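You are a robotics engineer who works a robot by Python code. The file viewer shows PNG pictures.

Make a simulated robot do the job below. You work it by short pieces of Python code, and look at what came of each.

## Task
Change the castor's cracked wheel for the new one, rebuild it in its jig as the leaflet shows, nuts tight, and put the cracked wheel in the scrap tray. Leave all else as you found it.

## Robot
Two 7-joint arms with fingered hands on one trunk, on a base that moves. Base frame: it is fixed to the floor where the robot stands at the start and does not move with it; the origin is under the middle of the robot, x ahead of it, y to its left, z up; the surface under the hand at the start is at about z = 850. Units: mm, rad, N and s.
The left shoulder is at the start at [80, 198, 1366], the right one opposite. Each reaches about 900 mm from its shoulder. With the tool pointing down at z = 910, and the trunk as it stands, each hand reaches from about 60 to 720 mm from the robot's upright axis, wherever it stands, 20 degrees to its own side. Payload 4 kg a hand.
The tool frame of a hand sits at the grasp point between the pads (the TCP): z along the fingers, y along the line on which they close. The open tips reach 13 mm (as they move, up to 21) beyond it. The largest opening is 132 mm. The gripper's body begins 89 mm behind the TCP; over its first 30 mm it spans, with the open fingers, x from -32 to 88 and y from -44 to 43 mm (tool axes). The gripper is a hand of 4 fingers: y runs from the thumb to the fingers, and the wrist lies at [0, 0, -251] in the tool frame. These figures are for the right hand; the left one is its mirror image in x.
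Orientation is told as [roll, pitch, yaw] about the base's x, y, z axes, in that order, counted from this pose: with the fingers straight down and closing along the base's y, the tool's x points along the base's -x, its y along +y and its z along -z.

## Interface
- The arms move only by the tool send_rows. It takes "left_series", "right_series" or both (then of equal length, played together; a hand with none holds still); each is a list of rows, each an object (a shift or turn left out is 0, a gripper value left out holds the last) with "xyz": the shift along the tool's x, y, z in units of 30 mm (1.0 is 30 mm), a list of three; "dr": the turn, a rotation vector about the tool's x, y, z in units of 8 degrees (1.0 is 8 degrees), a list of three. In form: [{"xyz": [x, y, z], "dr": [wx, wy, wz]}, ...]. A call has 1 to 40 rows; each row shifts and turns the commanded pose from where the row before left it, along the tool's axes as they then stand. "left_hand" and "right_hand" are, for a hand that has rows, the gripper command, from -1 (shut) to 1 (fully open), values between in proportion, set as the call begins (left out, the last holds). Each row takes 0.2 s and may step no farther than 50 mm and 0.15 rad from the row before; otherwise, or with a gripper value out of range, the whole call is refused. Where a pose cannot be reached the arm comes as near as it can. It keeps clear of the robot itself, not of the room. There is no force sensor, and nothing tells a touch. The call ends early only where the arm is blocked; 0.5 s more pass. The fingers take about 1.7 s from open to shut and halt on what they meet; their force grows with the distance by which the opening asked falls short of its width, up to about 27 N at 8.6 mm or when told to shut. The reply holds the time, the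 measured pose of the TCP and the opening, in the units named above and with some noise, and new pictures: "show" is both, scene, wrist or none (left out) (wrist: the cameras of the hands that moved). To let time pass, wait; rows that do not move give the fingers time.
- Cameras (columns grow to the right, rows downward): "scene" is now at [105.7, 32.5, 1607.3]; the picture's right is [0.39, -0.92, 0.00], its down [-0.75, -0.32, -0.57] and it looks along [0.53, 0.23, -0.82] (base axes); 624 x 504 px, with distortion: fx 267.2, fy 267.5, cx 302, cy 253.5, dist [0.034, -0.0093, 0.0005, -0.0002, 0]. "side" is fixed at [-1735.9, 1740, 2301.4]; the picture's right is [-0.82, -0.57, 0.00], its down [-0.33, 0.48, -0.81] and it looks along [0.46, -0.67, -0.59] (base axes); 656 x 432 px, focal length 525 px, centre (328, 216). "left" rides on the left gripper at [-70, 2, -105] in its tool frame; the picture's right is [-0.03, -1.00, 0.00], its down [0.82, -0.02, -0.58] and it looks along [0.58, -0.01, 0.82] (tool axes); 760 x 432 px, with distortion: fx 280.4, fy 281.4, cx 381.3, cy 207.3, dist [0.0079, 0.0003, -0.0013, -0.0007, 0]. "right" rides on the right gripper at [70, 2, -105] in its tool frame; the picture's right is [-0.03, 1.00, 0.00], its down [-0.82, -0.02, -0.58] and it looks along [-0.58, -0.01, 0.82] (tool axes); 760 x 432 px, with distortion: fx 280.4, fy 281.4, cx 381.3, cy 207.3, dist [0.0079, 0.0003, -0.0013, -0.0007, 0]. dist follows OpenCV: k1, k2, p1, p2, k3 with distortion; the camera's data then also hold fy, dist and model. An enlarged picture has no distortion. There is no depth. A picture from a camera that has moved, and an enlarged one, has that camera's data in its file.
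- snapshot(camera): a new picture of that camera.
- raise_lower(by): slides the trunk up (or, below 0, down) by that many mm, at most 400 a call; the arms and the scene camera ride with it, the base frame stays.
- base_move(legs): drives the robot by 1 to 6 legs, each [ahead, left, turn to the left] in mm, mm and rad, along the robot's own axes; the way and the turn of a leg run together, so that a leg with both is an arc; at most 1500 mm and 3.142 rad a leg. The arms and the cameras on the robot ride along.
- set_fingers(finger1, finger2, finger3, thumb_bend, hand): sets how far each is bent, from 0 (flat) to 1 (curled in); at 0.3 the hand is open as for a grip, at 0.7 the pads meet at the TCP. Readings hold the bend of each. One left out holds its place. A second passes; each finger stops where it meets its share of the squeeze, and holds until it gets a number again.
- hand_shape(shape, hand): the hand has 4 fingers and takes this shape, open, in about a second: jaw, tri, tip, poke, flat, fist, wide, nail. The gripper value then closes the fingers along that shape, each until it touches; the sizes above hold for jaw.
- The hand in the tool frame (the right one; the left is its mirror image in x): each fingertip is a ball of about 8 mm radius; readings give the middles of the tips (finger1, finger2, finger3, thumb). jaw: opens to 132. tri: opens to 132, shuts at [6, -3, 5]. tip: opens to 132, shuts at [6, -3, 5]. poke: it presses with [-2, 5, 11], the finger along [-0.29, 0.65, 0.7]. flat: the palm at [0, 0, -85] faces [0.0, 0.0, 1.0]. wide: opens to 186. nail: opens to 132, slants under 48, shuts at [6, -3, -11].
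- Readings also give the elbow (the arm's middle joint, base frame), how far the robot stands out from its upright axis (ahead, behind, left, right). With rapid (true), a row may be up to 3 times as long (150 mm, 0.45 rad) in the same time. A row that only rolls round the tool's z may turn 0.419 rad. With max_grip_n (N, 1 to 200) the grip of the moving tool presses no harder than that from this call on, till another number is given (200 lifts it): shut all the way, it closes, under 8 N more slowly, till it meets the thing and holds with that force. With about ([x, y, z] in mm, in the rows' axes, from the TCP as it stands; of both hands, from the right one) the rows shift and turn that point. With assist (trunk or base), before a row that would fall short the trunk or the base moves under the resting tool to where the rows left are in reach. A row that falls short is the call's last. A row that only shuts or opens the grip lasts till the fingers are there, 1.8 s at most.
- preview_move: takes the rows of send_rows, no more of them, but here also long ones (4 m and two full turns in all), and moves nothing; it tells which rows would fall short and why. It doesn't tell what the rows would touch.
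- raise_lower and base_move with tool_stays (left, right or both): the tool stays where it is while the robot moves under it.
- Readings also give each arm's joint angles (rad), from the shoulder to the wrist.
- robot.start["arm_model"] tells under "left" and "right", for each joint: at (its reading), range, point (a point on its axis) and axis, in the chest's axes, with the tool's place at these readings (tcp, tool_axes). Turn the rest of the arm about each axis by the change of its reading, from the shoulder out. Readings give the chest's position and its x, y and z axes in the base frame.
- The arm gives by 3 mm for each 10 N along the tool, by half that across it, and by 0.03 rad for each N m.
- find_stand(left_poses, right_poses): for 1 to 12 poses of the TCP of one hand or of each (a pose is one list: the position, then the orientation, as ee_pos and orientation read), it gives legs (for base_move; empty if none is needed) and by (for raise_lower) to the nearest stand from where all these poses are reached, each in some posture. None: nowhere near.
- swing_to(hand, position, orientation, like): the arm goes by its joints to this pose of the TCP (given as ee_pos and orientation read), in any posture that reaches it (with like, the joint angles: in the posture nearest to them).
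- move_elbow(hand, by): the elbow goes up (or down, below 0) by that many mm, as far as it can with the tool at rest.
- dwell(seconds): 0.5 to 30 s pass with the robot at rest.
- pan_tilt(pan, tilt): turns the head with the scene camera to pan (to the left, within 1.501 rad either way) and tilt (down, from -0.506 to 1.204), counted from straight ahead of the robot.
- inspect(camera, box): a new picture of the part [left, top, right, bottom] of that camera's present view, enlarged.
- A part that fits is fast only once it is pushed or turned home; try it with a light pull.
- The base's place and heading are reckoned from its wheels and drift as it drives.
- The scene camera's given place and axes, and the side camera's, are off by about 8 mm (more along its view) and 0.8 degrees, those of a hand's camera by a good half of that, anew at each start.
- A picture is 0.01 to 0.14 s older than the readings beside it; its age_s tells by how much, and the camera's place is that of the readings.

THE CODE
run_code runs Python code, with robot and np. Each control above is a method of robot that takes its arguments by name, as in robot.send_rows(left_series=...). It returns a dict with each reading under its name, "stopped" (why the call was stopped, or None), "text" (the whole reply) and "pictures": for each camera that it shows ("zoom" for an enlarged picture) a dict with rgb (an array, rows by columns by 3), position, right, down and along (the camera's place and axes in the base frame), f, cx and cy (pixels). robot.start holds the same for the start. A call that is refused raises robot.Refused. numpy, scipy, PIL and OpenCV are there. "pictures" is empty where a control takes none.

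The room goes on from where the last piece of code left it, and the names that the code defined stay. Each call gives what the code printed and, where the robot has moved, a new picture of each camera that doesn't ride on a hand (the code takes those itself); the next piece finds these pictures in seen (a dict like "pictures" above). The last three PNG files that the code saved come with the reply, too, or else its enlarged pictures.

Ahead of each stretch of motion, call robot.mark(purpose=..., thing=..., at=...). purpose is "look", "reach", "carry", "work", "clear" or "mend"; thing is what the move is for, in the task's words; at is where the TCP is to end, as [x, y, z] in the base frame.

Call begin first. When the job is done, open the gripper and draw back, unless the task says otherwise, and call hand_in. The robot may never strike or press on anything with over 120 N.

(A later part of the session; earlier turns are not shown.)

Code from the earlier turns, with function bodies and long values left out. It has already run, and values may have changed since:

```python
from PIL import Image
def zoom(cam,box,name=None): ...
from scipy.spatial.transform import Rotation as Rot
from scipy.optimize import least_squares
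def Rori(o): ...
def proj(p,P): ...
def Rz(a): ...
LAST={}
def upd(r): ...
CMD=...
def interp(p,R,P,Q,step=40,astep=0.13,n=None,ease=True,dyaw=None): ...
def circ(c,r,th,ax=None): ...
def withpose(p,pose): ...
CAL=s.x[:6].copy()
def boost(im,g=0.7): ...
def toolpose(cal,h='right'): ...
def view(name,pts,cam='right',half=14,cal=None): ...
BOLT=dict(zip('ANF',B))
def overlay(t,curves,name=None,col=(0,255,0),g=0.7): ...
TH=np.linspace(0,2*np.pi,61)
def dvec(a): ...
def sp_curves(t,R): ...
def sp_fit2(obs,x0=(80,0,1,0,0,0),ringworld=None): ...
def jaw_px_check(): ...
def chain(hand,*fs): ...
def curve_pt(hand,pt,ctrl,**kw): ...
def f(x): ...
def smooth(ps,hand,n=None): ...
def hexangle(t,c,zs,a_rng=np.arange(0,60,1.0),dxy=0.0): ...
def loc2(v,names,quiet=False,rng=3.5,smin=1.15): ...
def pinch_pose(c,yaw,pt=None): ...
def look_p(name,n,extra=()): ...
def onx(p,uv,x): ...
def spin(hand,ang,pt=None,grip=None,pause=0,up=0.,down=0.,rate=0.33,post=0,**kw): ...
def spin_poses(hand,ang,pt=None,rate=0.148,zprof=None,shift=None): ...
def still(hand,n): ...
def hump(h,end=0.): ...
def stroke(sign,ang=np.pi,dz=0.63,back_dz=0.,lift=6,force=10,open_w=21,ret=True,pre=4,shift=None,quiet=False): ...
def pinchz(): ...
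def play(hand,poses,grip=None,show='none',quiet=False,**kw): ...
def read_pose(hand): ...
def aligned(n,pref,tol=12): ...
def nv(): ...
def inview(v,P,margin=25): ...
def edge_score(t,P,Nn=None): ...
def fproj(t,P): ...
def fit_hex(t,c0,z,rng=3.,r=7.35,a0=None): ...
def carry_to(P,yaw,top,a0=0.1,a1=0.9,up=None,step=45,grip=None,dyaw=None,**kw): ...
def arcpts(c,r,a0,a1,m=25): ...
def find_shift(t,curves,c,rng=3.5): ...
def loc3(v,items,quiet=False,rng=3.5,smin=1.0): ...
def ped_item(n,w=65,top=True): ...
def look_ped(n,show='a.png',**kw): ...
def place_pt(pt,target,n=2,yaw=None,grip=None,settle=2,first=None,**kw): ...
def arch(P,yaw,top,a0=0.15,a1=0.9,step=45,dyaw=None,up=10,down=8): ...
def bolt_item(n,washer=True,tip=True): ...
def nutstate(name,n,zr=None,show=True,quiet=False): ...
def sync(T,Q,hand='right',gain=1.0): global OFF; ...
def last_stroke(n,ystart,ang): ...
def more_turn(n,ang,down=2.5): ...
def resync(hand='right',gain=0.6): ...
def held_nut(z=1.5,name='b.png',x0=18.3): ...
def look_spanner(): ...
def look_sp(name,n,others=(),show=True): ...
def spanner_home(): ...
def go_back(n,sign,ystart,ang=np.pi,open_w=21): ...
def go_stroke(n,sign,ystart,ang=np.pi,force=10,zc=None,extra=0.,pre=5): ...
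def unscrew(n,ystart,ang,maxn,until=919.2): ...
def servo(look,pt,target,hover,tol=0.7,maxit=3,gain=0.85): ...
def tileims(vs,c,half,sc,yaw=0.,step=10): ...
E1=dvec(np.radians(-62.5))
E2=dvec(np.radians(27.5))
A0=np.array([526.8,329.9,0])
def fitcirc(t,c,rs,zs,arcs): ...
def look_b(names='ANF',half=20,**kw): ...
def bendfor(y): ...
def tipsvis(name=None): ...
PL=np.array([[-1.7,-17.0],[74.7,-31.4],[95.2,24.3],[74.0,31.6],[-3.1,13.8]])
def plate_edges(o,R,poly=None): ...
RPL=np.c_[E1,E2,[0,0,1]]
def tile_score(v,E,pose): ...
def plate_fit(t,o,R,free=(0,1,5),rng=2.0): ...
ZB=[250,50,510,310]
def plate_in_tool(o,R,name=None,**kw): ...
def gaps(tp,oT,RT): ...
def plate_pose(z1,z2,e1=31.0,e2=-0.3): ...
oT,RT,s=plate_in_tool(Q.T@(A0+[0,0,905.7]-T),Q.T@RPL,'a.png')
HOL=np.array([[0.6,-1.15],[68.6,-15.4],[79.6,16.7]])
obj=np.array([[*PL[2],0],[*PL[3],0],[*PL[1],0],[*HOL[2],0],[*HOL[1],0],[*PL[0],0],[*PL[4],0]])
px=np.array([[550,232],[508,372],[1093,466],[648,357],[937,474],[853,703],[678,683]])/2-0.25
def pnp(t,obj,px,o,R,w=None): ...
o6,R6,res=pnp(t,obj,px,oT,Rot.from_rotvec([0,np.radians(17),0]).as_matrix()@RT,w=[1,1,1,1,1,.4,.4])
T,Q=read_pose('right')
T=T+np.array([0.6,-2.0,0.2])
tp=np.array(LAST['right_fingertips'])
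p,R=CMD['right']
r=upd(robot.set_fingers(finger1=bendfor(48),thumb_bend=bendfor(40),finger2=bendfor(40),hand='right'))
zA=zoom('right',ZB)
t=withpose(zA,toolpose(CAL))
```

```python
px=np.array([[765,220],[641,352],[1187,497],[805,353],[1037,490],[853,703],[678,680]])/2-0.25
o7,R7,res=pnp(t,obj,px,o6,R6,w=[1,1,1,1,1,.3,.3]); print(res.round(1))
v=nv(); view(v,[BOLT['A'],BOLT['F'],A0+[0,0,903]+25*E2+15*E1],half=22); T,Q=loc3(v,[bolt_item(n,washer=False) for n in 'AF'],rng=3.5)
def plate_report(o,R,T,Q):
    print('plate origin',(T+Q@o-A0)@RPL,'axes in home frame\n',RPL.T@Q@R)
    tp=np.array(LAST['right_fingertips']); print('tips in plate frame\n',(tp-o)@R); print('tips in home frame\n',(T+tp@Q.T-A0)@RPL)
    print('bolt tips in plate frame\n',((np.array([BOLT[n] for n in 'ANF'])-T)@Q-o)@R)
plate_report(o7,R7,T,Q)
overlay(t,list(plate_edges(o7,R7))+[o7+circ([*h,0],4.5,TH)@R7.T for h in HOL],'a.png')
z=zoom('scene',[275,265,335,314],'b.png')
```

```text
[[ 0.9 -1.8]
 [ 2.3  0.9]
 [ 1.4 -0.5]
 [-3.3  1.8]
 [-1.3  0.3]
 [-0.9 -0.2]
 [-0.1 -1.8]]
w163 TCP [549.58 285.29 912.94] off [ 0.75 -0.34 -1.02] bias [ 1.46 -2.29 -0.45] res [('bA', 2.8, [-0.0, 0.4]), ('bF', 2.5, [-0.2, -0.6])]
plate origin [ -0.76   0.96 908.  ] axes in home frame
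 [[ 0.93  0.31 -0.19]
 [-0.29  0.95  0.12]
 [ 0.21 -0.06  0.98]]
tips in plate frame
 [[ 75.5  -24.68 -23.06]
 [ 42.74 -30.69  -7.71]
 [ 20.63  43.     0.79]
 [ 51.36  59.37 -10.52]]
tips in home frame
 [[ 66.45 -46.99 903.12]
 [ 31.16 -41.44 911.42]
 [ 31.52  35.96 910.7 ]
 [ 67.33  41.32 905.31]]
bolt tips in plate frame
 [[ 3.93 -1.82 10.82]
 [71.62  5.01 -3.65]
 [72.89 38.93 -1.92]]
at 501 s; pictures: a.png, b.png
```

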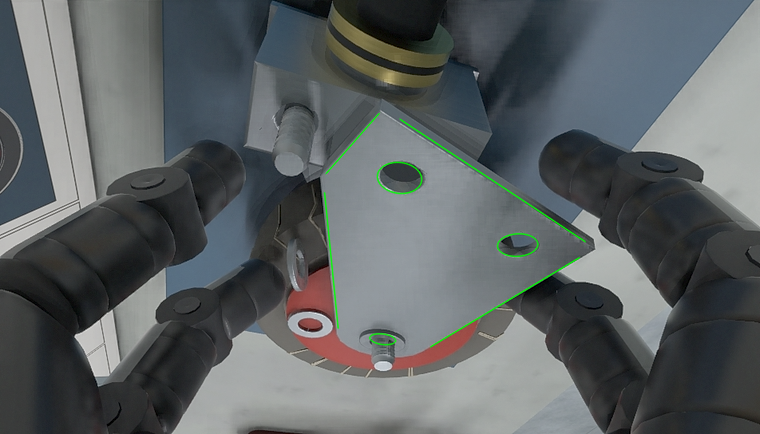

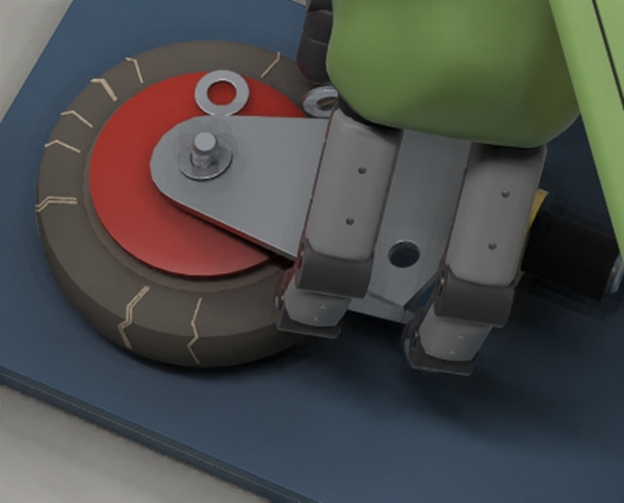

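```python
robot.mark(purpose='mend',thing='top plate',at=[534.,290.,916.])
sync(T,Q,gain=0.7)
r=upd(robot.set_fingers(finger1=bendfor(59),finger2=bendfor(47),finger3=bendfor(42),thumb_bend=bendfor(46),hand='right'))
print(r['right_fingertips'])
def plate_edgefit(o,R,name='a.png',rng=2.5,full=True):
    """6-DoF fit of the plate's outline and two holes, in the tool frame"""
    from scipy.optimize import minimize
    t=withpose(zoom('right',ZB),toolpose(CAL))
    th=np.linspace(0,2*np.pi,16,endpoint=False)
    def E(o,R): return np.concatenate([plate_edges(o,R),np.stack([o+circ([*h,0],4.4,th)@R.T for h in HOL[1:]])])
    def mk(x):
        c=np.array([45.,0,0]); R2=R@Rot.from_rotvec(x[3:]/40).as_matrix(); return o+R@c+R@x[:3]-R2@c,R2
    f=lambda x:-edge_score(t,E(*mk(x))).mean()
    rs=np.random.RandomState(0); X=rs.uniform(-rng,rng,(2500,6)); X[0]=0; sc=np.array([f(x) for x in X]); best=None
    for k in np.argsort(sc)[:8]:
        m=minimize(f,X[k],method='Nelder-Mead',options=dict(initial_simplex=X[k]+np.vstack([np.zeros(6),0.5*np.eye(6)]),xatol=.03,fatol=1e-3,maxfev=500))
        if best is None or m.fun<best.fun: best=m
    o2,R2=mk(best.x)
    if name: overlay(t,list(E(o2,R2)),name)
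    print('score %.2f'%-best.fun); return o2,R2
o8,R8=plate_edgefit(o7,R7); plate_report(o8,R8,T,Q)
z=zoom('side',[118,138,160,166],'c.png')
```

```text
[[17.6, 57.9, 5.1], [-17.7, 46.3, 4.6], [-18.7, -41.9, 4.9], [18.0, -46.4, 4.0]]
score 2.54
plate origin [ -1.41   0.92 907.15] axes in home frame
 [[ 0.94  0.28 -0.21]
 [-0.29  0.96  0.02]
 [ 0.21  0.04  0.98]]
tips in plate frame
 [[ 80.18 -37.44 -17.52]
 [ 45.87 -35.94  -3.33]
 [ 19.26  48.15  -1.98]
 [ 50.65  62.57 -15.19]]
tips in home frame
 [[ 66.6  -58.29 904.97]
 [ 31.95 -46.74 911.8 ]
 [ 30.72  41.46 911.34]
 [ 66.96  46.02 905.56]]
bolt tips in plate frame
 [[ 4.62 -0.43 11.68]
 [72.43  4.8  -2.93]
 [73.74 38.72 -4.75]]
at 502 s; pictures: scene, side, a.png, c.png
```

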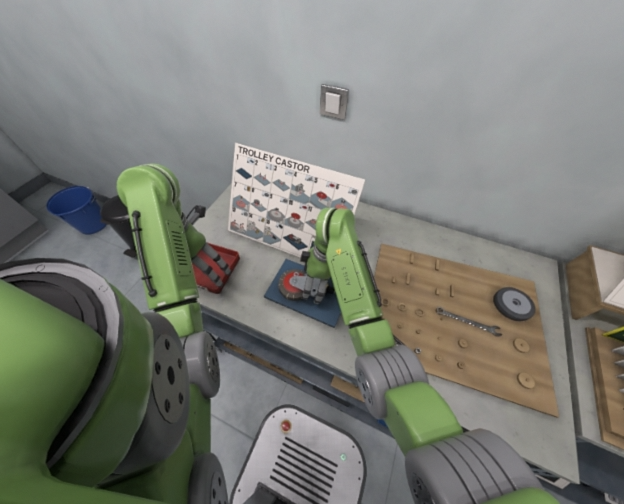

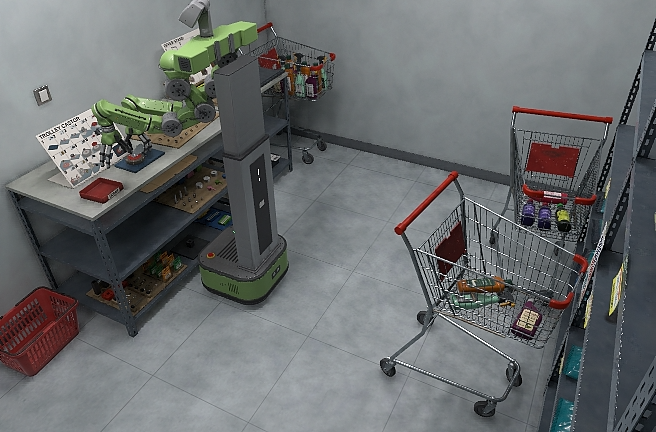

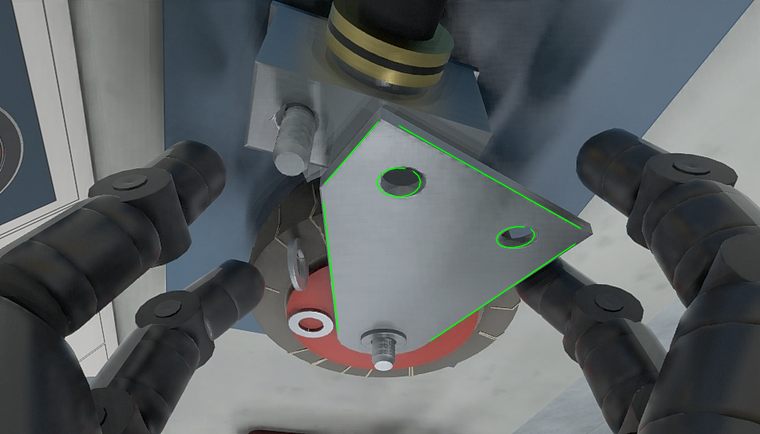

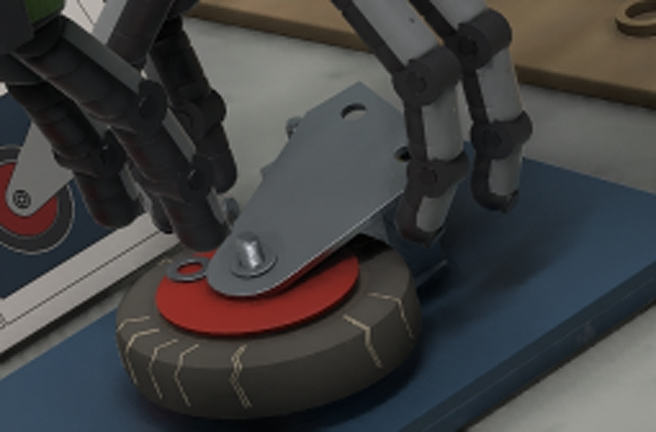

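```python
def cradle_pose(org,ang,z1,z2,e1):
    u=dvec(ang); th=np.arcsin((z1-z2)/36.6); R=Rori([0,0,ang+np.pi])@Rot.from_rotvec([0,-th,0]).as_matrix()
    c=np.array([org[0],org[1],0.])+e1*u+[0,0,z1]; return c-R@np.array([-18.3,0,5.2]),R
oW=T+Q@o8; RW=Q@R8; angP=np.arctan2(RW[1,0],RW[0,0]); print(np.degrees(angP))
P,R=cradle_pose(oW-0.5*RW[:,1],angP,909.8,911.8,23.0)
robot.mark(purpose='mend',thing='top plate',at=P.tolist())
ps=interp(*CMD['right'],P,R,n=5)
r=play('right',ps+[ps[-1]]*3)
v=nv(); view(v,[BOLT['A'],BOLT['F']],half=22); T,Q=loc3(v,[bolt_item(n,washer=False) for n in 'AF'],rng=3.5); print(T-P)
o9,R9=plate_edgefit(Q.T@(oW-T),Q.T@RW); plate_report(o9,R9,T,Q)
z=zoom('side',[118,138,160,166],'c.png')
```

```text
-79.59053456066474
t 504.1 r [534.1 291.4 915.2] err [ 0.2  0.3 -0.8] rot [ 5. -0.  1.] w 89.3 j7 -0.129  
w164 TCP [534.62 290.83 916.32] off [ 0.74 -0.34  0.33] bias [ 1.82 -2.24 -1.16] res [('bA', 2.7, [-0.8, 0.1]), ('bF', 2.0, [0.5, -0.4])]
[ 0.74 -0.34  0.33]
score 2.48
plate origin [  0.32   1.01 909.  ] axes in home frame
 [[ 0.93  0.29 -0.23]
 [-0.3   0.95 -0.02]
 [ 0.21  0.09  0.97]]
tips in plate frame
 [[ 58.51 -59.34  -4.  ]
 [ 22.93 -46.48   0.93]
 [ 20.65  41.37  -6.67]
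 [ 56.94  45.94 -12.11]]
tips in home frame
 [[ 38.51 -73.09 912.27]
 [  8.02 -50.22 910.63]
 [ 32.97  34.38 910.61]
 [ 69.28  27.93 913.44]]
bolt tips in plate frame
 [[ 2.73 -0.61 10.25]
 [70.36  4.94 -5.06]
 [71.17 38.76 -8.35]]
at 504 s; pictures: scene, side, a.png, c.png
```

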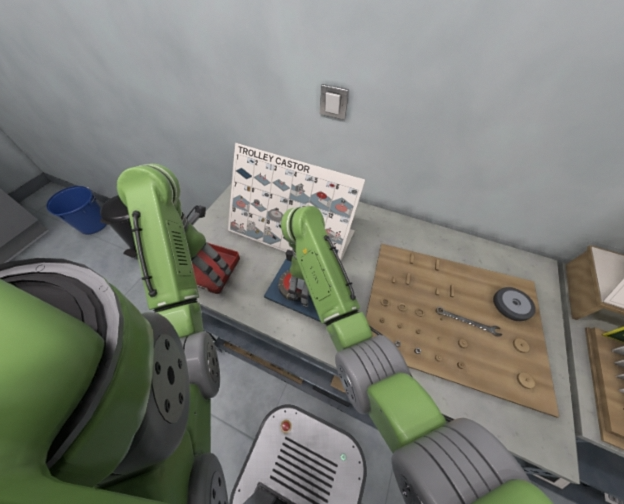

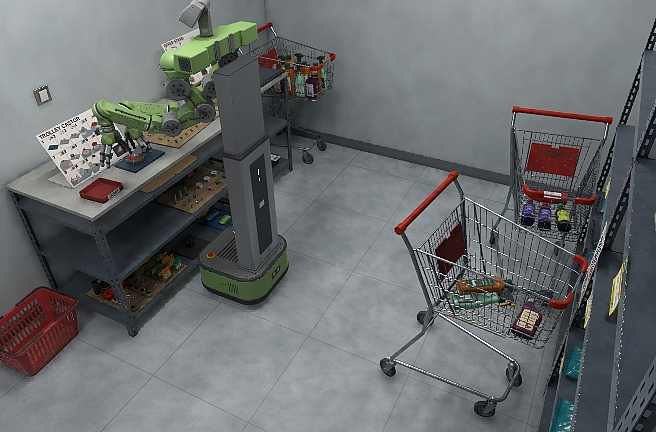

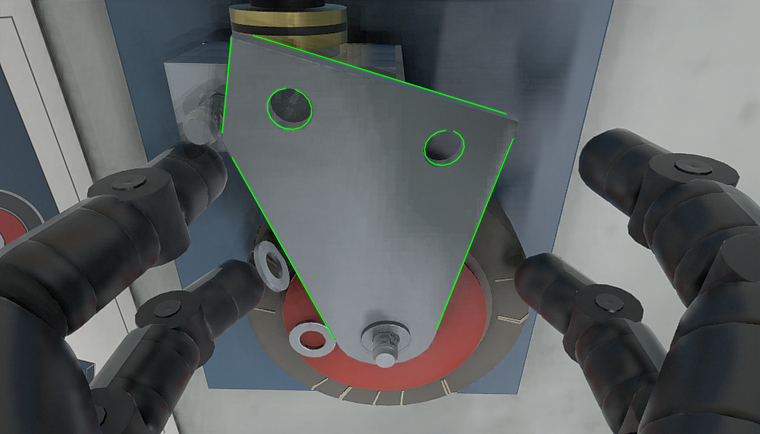

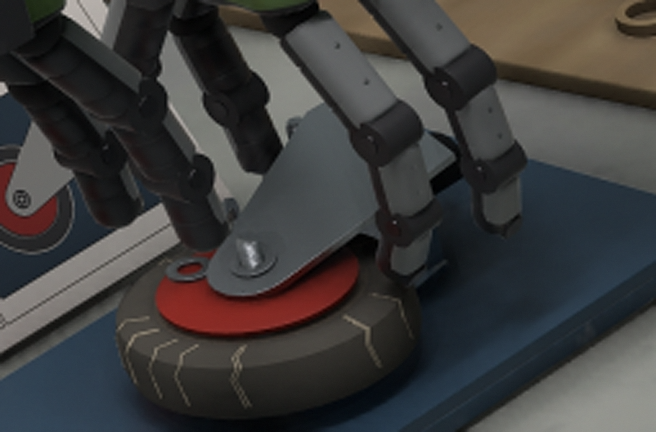

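```python
p,R=CMD['right']
r=play('right',[(p+[0,0,-0.8],R)],quiet=True,max_grip_n=12)
r=upd(robot.set_fingers(finger1=bendfor(39),thumb_bend=bendfor(39),finger2=bendfor(40),hand='right')); print(r['right_fingertips'])
r=upd(robot.set_fingers(finger1=bendfor(30.3),thumb_bend=bendfor(30.3),hand='right'))
print(r['time_s'],r['right_ee_pos'],r['right_fingertips'],r['right_grip_width'])
r=upd(robot.dwell(seconds=0.8)); print(r['time_s'],r['right_ee_pos'],r['right_fingertips'],r['right_grip_width'])
zA=zoom('right',ZB); t=withpose(zA,toolpose(CAL))
Image.fromarray(boost(zA['rgb'],0.6)).resize((1520,868),Image.BICUBIC).save('a.png')
z=zoom('side',[118,138,160,166],'c.png')
```

```text
[[17.9, 40.1, 4.9], [-17.6, 41.0, 5.0], [-18.7, -41.9, 4.9], [17.7, -38.0, 5.5]]
507.2 [532.7, 294.4, 916.9] [[17.6, 26.6, 5.1], [-17.6, 41.0, 5.0], [-18.7, -41.9, 4.9], [17.9, -31.0, 5.7]] 43.2
508.2 [532.5, 294.4, 916.9] [[17.5, 29.5, 5.3], [-17.6, 41.0, 5.0], [-18.7, -41.9, 4.9], [17.7, -29.6, 6.0]] 44.1
at 509 s; pictures: scene, side, a.png, c.png
```

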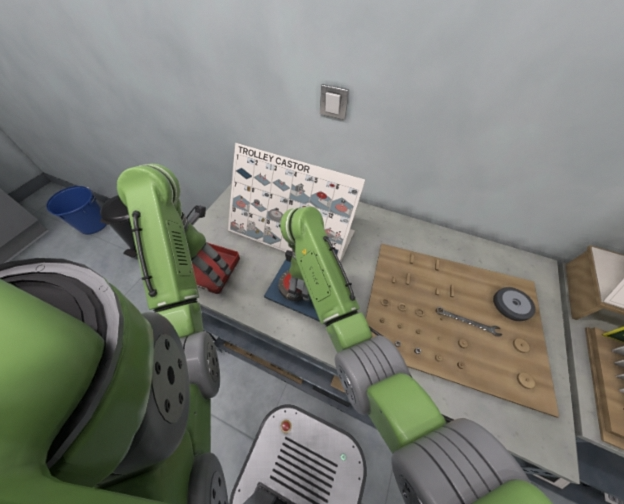

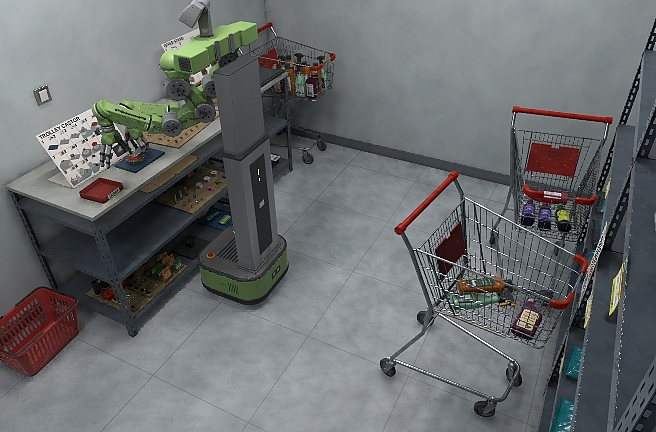

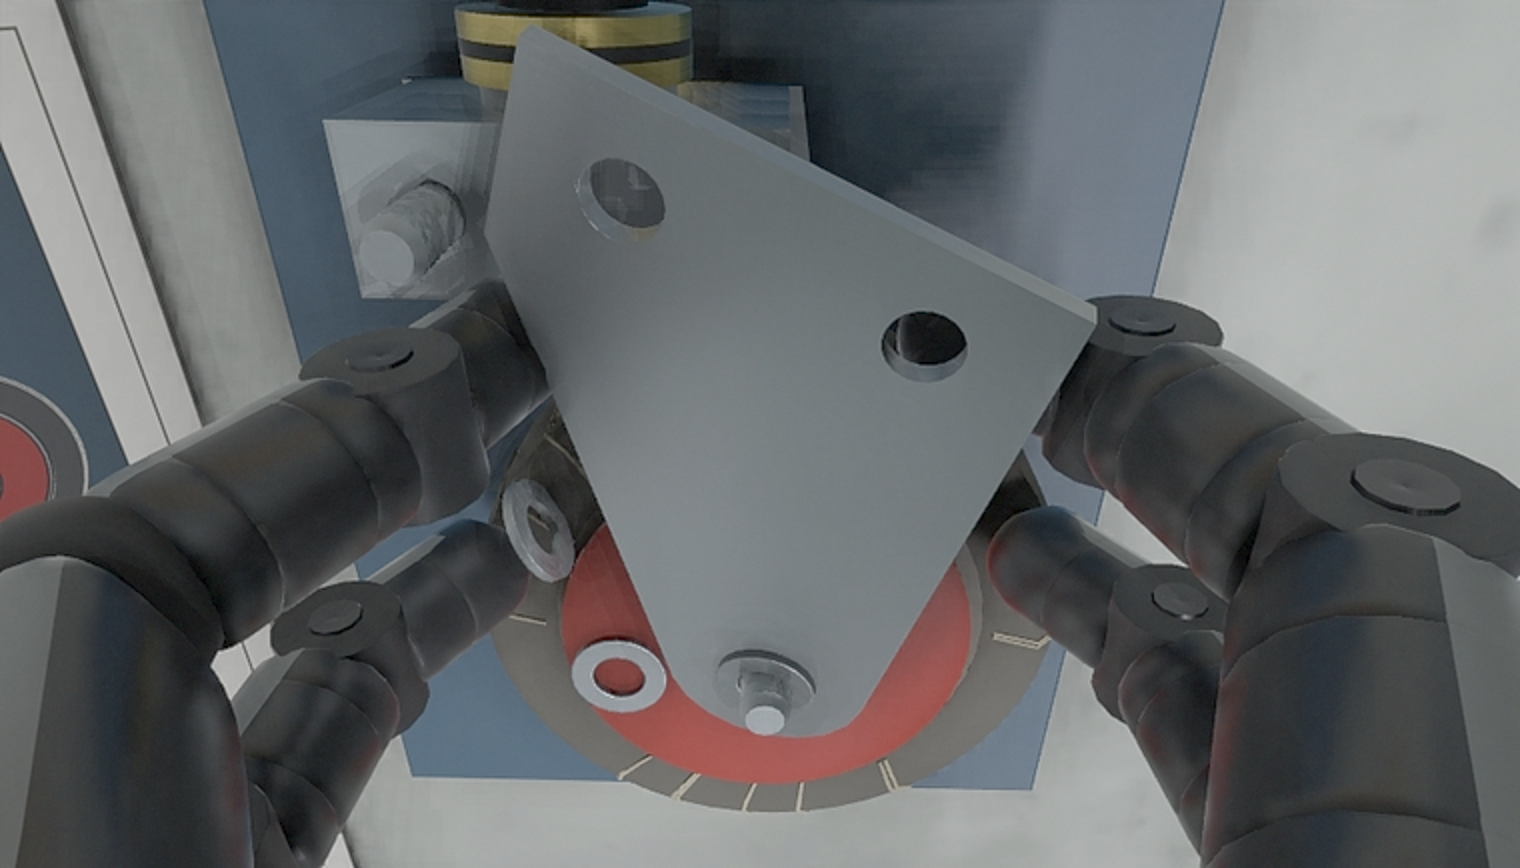

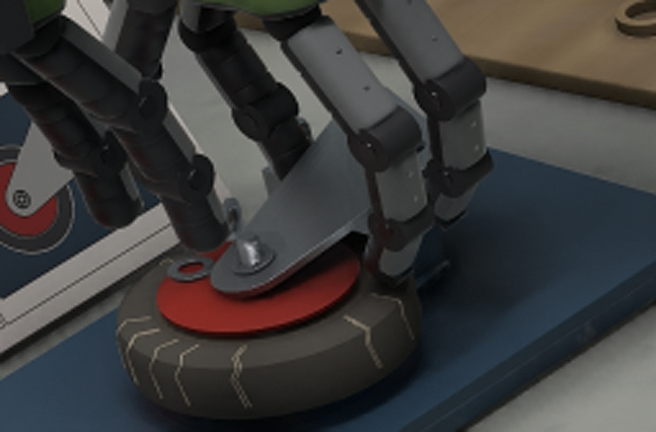

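```python
def pnp_plate(t,px,o,R,name='a.png'):
    px=np.array(px)/2-0.25
    o2,R2,res=pnp(t,obj,px,o,R,w=[1,1,1,1,1,.3,.3]); print(res.round(1).tolist())
    if name: overlay(t,list(plate_edges(o2,R2))+[o2+circ([*h,0],4.5,TH)@R2.T for h in HOL],name)
    return o2,R2
o10,R10=pnp_plate(t,[[520,42],[484,232],[1097,328],[620,200],[923,345],[865,703],[672,678]],o9,R9)
v=nv(); view(v,[BOLT['A'],BOLT['F']],half=22); T,Q=loc3(v,[bolt_item(n,washer=False) for n in 'AF'],rng=3.5)
plate_report(o10,R10,T,Q)
```

```text
[[0.2, -4.2], [1.8, 1.5], [-0.6, -1.4], [-0.9, 3.8], [-0.4, 1.6], [-0.5, -0.7], [0.8, -2.1]]
w165 TCP [533.87 291.45 915.62] off [-0.01  0.28  0.42] bias [ 1.87 -3.   -0.04] res [('bA', 2.7, [0.0, 0.2]), ('bF', 1.8, [-0.3, -0.5])]
plate origin [  0.05   0.83 907.32] axes in home frame
 [[ 0.89  0.4  -0.19]
 [-0.34  0.9   0.28]
 [ 0.28 -0.18  0.94]]
tips in plate frame
 [[ 57.68 -23.25 -17.92]
 [ 24.47 -38.49 -12.52]
 [ 17.93  42.17   5.48]
 [ 53.79  34.51  -6.04]]
tips in home frame
 [[ 45.74 -44.85 911.07]
 [  8.84 -45.59 909.44]
 [ 32.02  34.01 909.99]
 [ 63.24  11.6  910.75]]
bolt tips in plate frame
 [[ 4.21 -3.38 11.02]
 [70.1  10.79 -6.21]
 [69.12 44.11  0.46]]
at 509 s; pictures: a.png
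```

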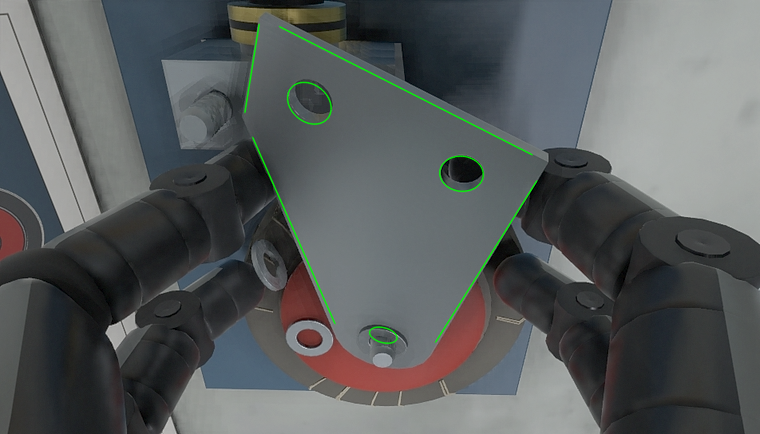

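```python
robot.mark(purpose='mend',thing='top plate',at=[545.,293.,916.])
r=upd(robot.set_fingers(finger2=bendfor(58),hand='right'))
p,R=CMD['right']; off=T-p
piv=np.array([*BOLT['A'][:2],0.])-off; c2=p+R@np.array([18.3,0,-4.]); ux=np.array([R[0,0],R[1,0],0]); ux/=np.linalg.norm(ux)
Rr=lambda a:Rot.from_rotvec(ux*a).as_matrix()
print('near tip z after roll',(c2+Rr(np.radians(8))@(p+R@np.array([18.3,29.5,5.2])-c2)).round(1))
ps=[]
for s in [0.05,0.14,0.26,0.39,0.52,0.65,0.77,0.88,0.96,1.0]:
    k=min(1,s*2.2); Ra=Rr(np.radians(8)*k); P=c2+Ra@(p-c2)+[0,0,0.8*k]; Z=Rz(np.radians(20.7)*s)
    ps.append((piv+Z@(P-piv),Z@Ra@R))
print([(q[0]+q[1]@np.array([18.3,29.5,5.2])).round(1) for q in ps[::3]],[(q[0]+q[1]@np.array([18.3,-29.5,5.2])).round(1) for q in ps[::3]])
PSW=ps
```

```text
near tip z after roll [509.8 267.9 907. ]
[array([509.5, 267.3, 910.6]), array([518.3, 266.1, 908.2]), array([527.2, 265.7, 907.8]), array([532.5, 265.9, 907.8])] [array([567.3, 279. , 911.5]), array([573.8, 284.6, 915.3]), array([579.6, 291.6, 916. ]), array([582.5, 296.1, 916. ])]
at 511 s; pictures: scene, side
```

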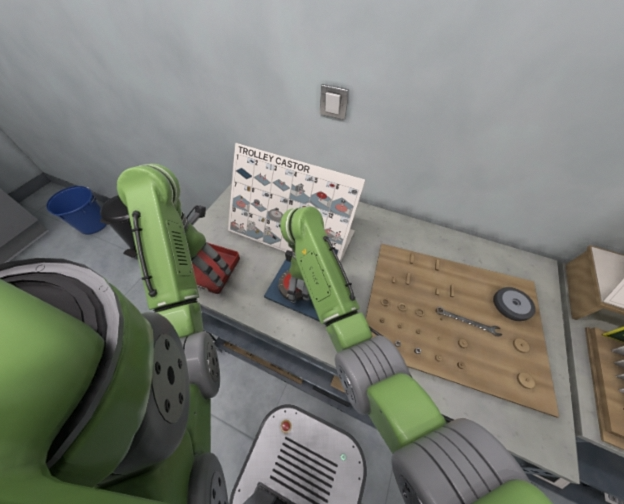

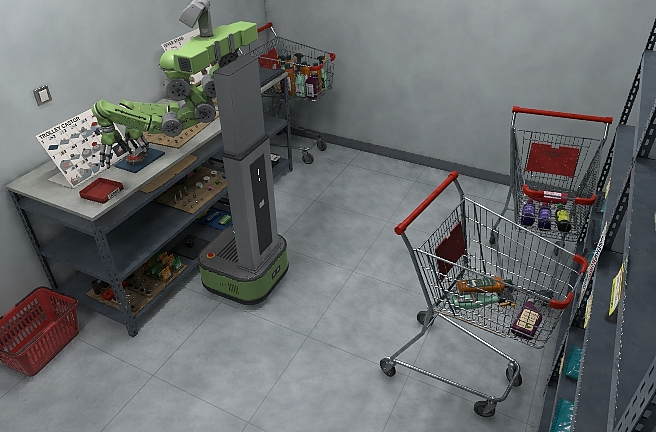

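```python
c2=p+R@np.array([18.3,29.5,5.2]); ps=[]
for s in [0.04,0.12,0.24,0.37,0.51,0.65,0.77,0.88,0.96,1.0]:
    k=min(1,s*3); Ra=Rr(np.radians(3)*k); P=c2+Ra@(p-c2)+[0,0,0.8*k]; Z=Rz(np.radians(20.7)*s)
    ps.append((piv+Z@(P-piv),Z@Ra@R))
r=play('right',ps+[ps[-1]]*2); print(r['right_fingertips'])
zA=zoom('right',ZB); t=withpose(zA,toolpose(CAL))
Image.fromarray(boost(zA['rgb'],0.6)).resize((1520,868),Image.BICUBIC).save('a.png')
z=zoom('side',[118,138,160,166],'c.png')
```

```text
t 513.7 r [545.5 296.7 917.2] err [-1.1  0.6 -0.3] rot [-0.  4. -4.] w 43.6 j7 -0.433  
[[18.4, 28.6, 5.7], [-18.1, 58.6, 5.1], [-18.7, -41.9, 4.9], [17.8, -29.2, 6.7]]
at 514 s; pictures: scene, side, a.png, c.png
```

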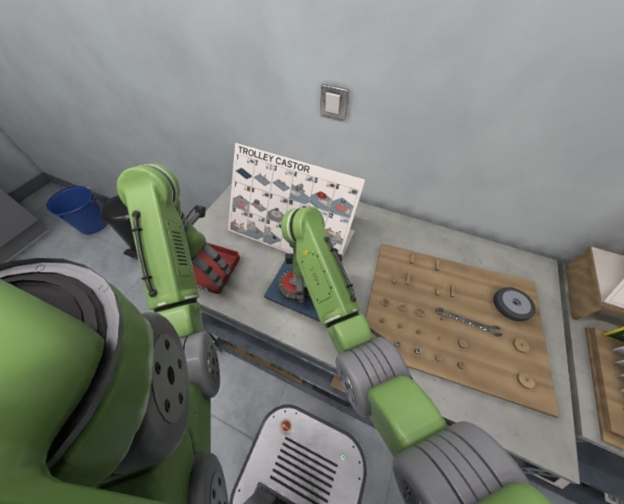

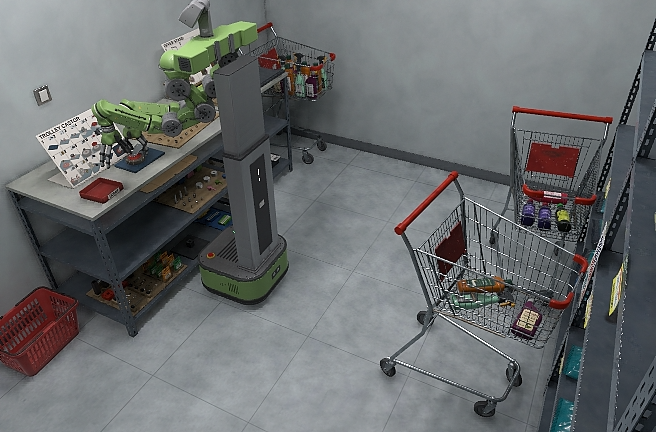

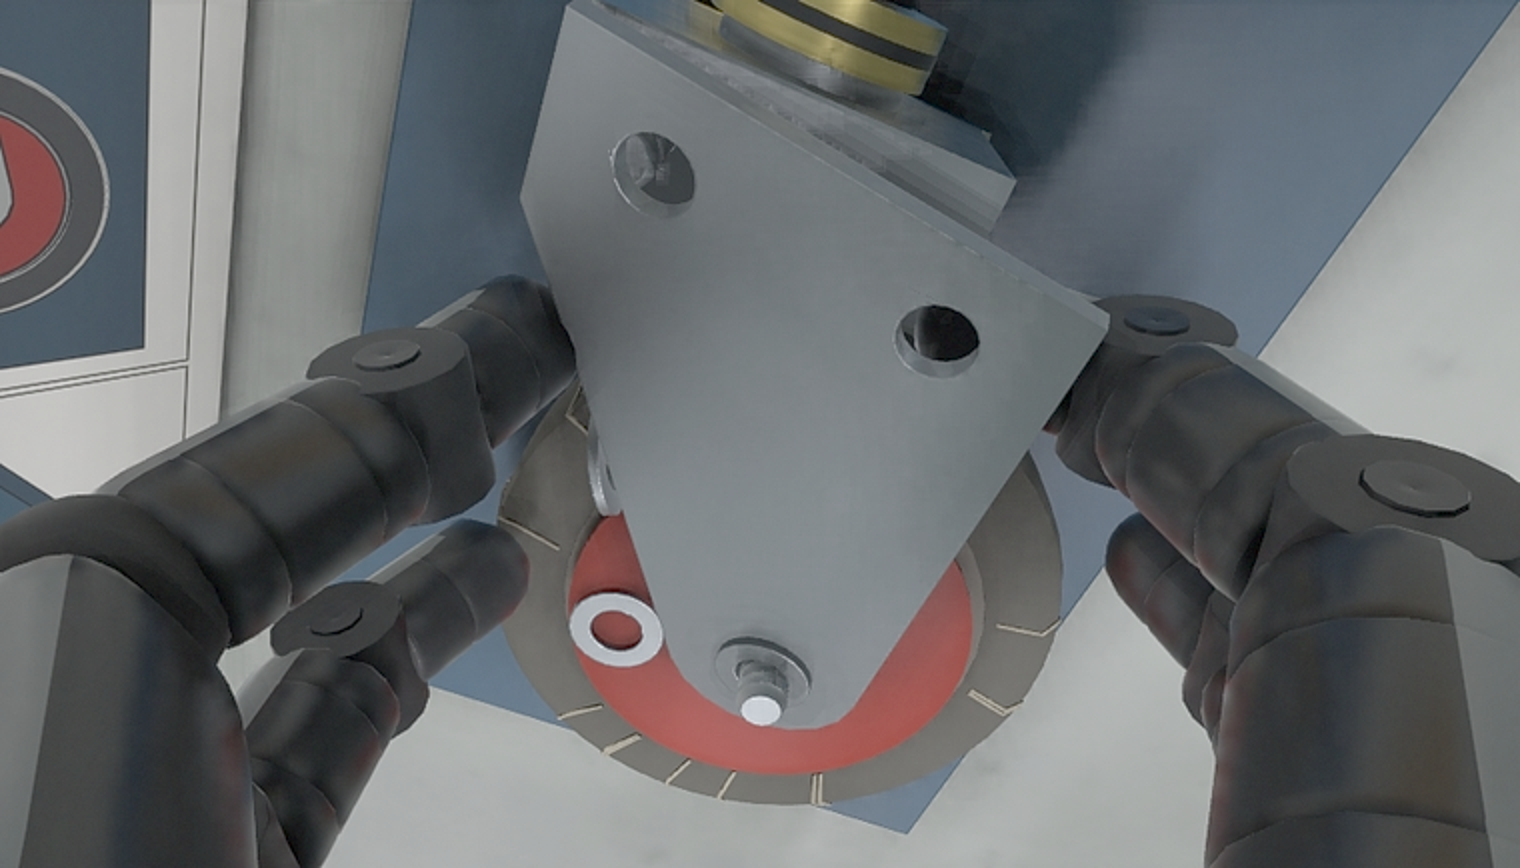

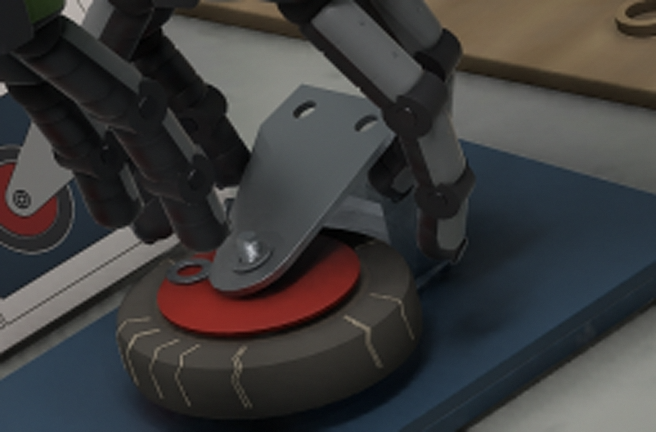

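```python
o11,R11=pnp_plate(t,[[567,12],[520,195],[1108,328],[653,174],[937,340],[868,690],[675,662]],o10,R10)
v=nv(); view(v,[BOLT['A']],half=22); T,Q=loc3(v,[bolt_item(n,washer=False) for n in 'A'],rng=3.5)
plate_report(o11,R11,T,Q); print(HOL)
z=zoom('scene',[275,265,335,314],'b.png')
```

```text
[[0.4, -4.1], [1.9, 2.6], [-0.3, -0.3], [-1.4, 3.2], [-0.4, -0.2], [-1.4, 0.3], [0.7, -2.8]]
w166 TCP [545.84 296.46 917.51] off [-0.73  0.34 -0.02] bias [ 1.04 -1.54 -0.64] res [('bA', 2.8, [-0.2, -0.0])]
plate origin [ -0.11   0.57 906.5 ] axes in home frame
 [[ 0.96  0.11 -0.25]
 [-0.06  0.97  0.23]
 [ 0.27 -0.2   0.94]]
tips in plate frame
 [[ 59.33 -19.89 -16.33]
 [ 27.   -54.33 -17.49]
 [ 16.68  41.27  11.74]
 [ 52.9   35.35  -0.51]]
tips in home frame
 [[ 58.76 -25.73 911.38]
 [ 24.1  -57.71 908.43]
 [ 17.61  42.44 913.74]
 [ 54.83  31.91 913.3 ]]
bolt tips in plate frame
 [[  4.03  -3.73  11.85]
 [ 70.13 -10.35  -8.77]
 [ 79.18  22.12  -4.4 ]]
[[  0.6   -1.15]
 [ 68.6  -15.4 ]
 [ 79.6   16.7 ]]
at 514 s; pictures: a.png, b.png
```

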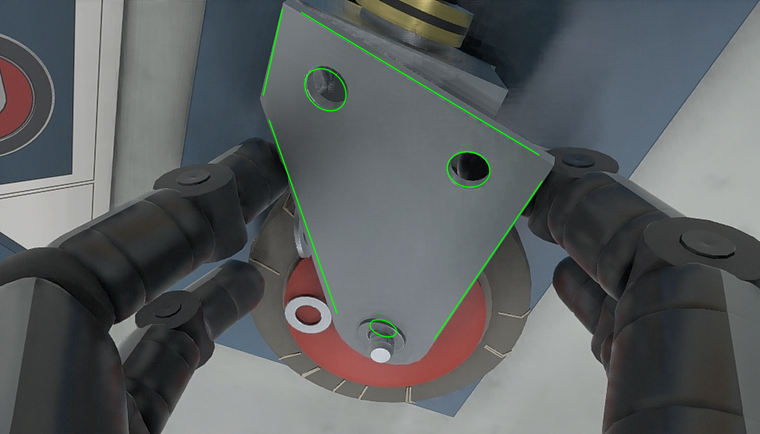

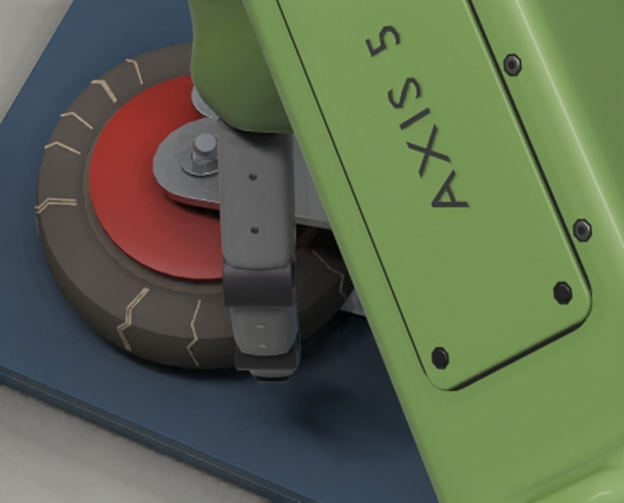

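```python
p,R=CMD['right']; ps=[]
for s in [0.3,0.65,1.0]:
    Z=Rz(np.radians(3.9)*s); ps.append((piv+Z@(p-piv),Z@R))
r=play('right',ps+[ps[-1]]*2); print(r['right_fingertips'])
zA=zoom('right',ZB); Image.fromarray(boost(zA['rgb'],0.6)).save('b.png')
r=upd(robot.set_fingers(thumb_bend=bendfor(36),hand='right')); print(r['right_fingertips'])
zA=zoom('right',ZB); t=withpose(zA,toolpose(CAL))
Image.fromarray(boost(zA['rgb'],0.6)).resize((1520,868),Image.BICUBIC).save('a.png')
z=zoom('side',[118,138,160,166],'c.png')
```

```text
t 515.0 r [548.3 298.6 917.4] err [-0.5  1.1 -0.1] rot [-2.  5. -4.] w 46.3 j7 -0.489  
[[18.2, 31.7, 6.1], [-18.1, 58.6, 5.1], [-18.7, -41.9, 4.9], [17.8, -29.2, 6.7]]
[[18.2, 31.7, 6.1], [-18.1, 58.6, 5.1], [-18.7, -41.9, 4.9], [18.2, -35.5, 5.4]]
at 517 s; pictures: scene, side, b.png, a.png, c.png
```

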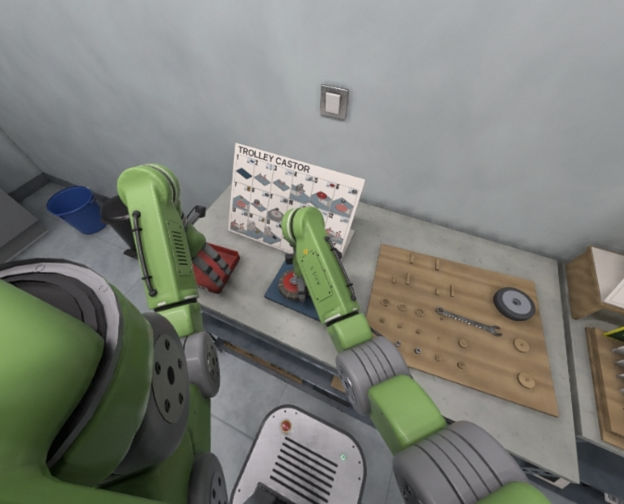

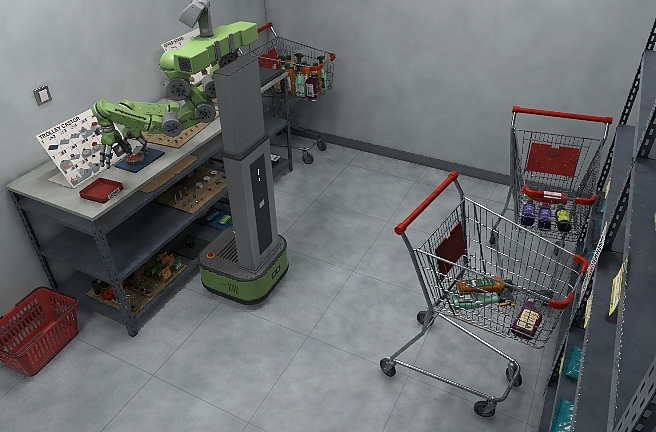

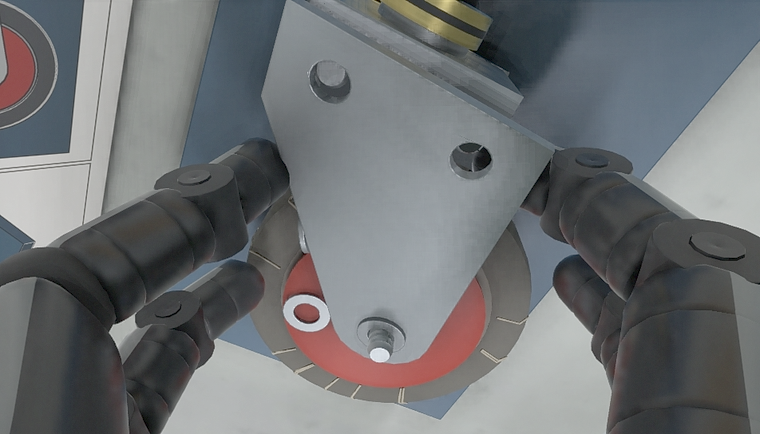

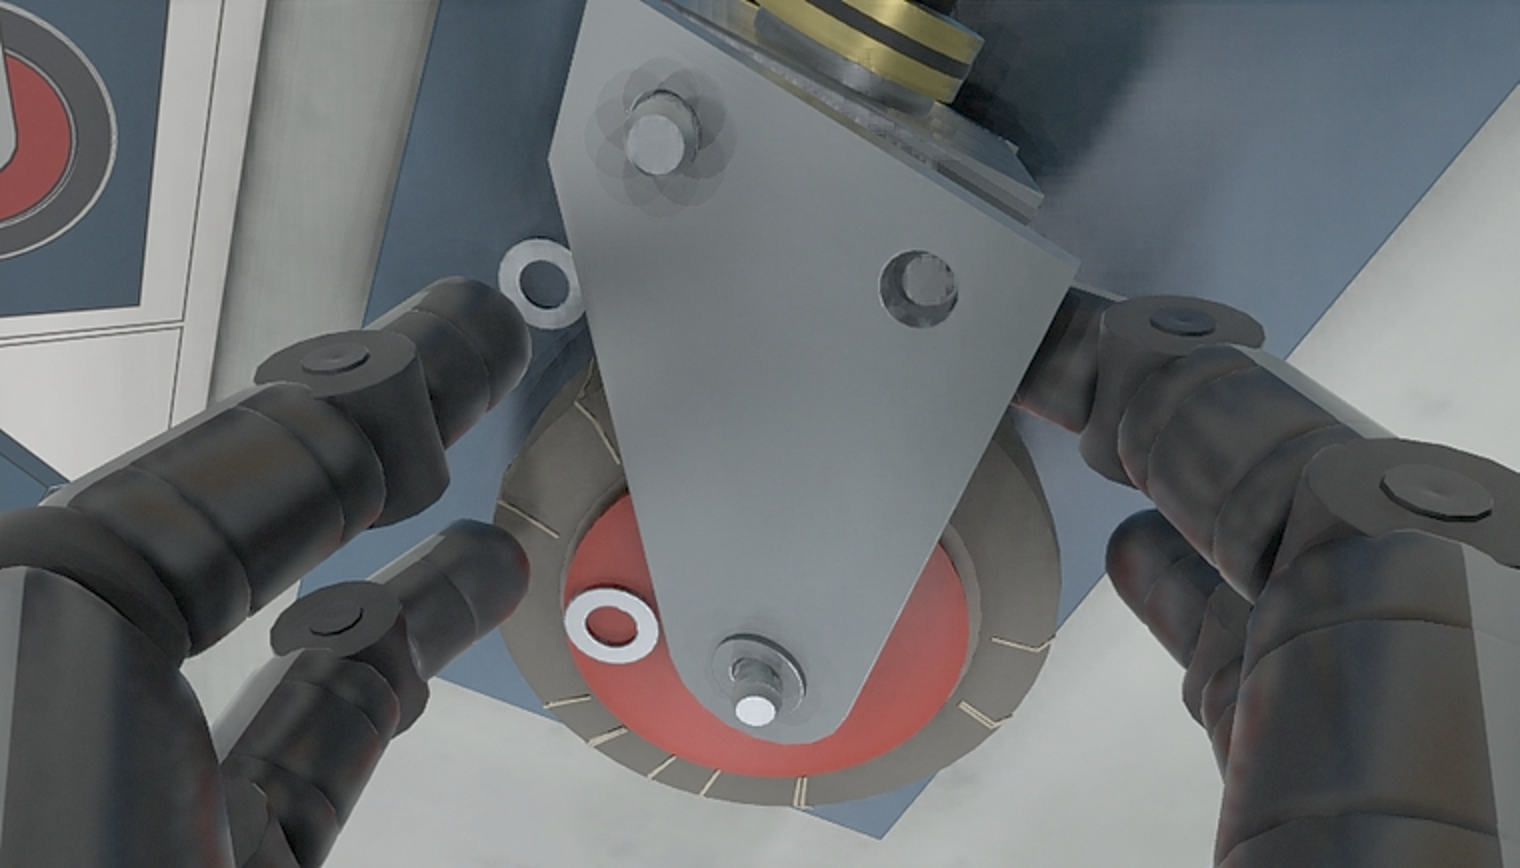

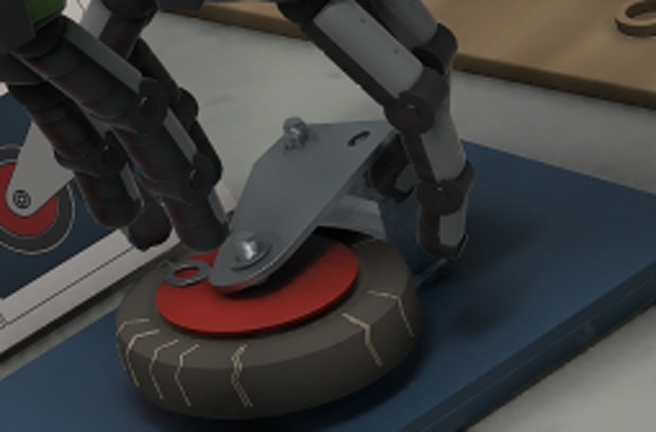

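```python
r=upd(robot.set_fingers(finger1=bendfor(37),thumb_bend=bendfor(43),hand='right')); print(r['right_fingertips'])
zA=zoom('right',ZB); Image.fromarray(boost(zA['rgb'],0.6)).save('b.png')
r=upd(robot.set_fingers(finger1=bendfor(44),hand='right')); print(r['right_fingertips'])
zA=zoom('right',ZB); t=withpose(zA,toolpose(CAL))
Image.fromarray(boost(zA['rgb'],0.6)).resize((1520,868),Image.BICUBIC).save('a.png')
z=zoom('side',[118,138,160,166],'c.png')
```

```text
[[18.3, 39.2, 5.6], [-18.1, 58.6, 5.1], [-18.7, -41.9, 4.9], [18.7, -43.7, 5.4]]
[[18.7, 44.5, 6.1], [-18.1, 58.6, 5.1], [-18.7, -41.9, 4.9], [18.7, -43.7, 5.4]]
at 519 s; pictures: scene, side, b.png, a.png, c.png
```

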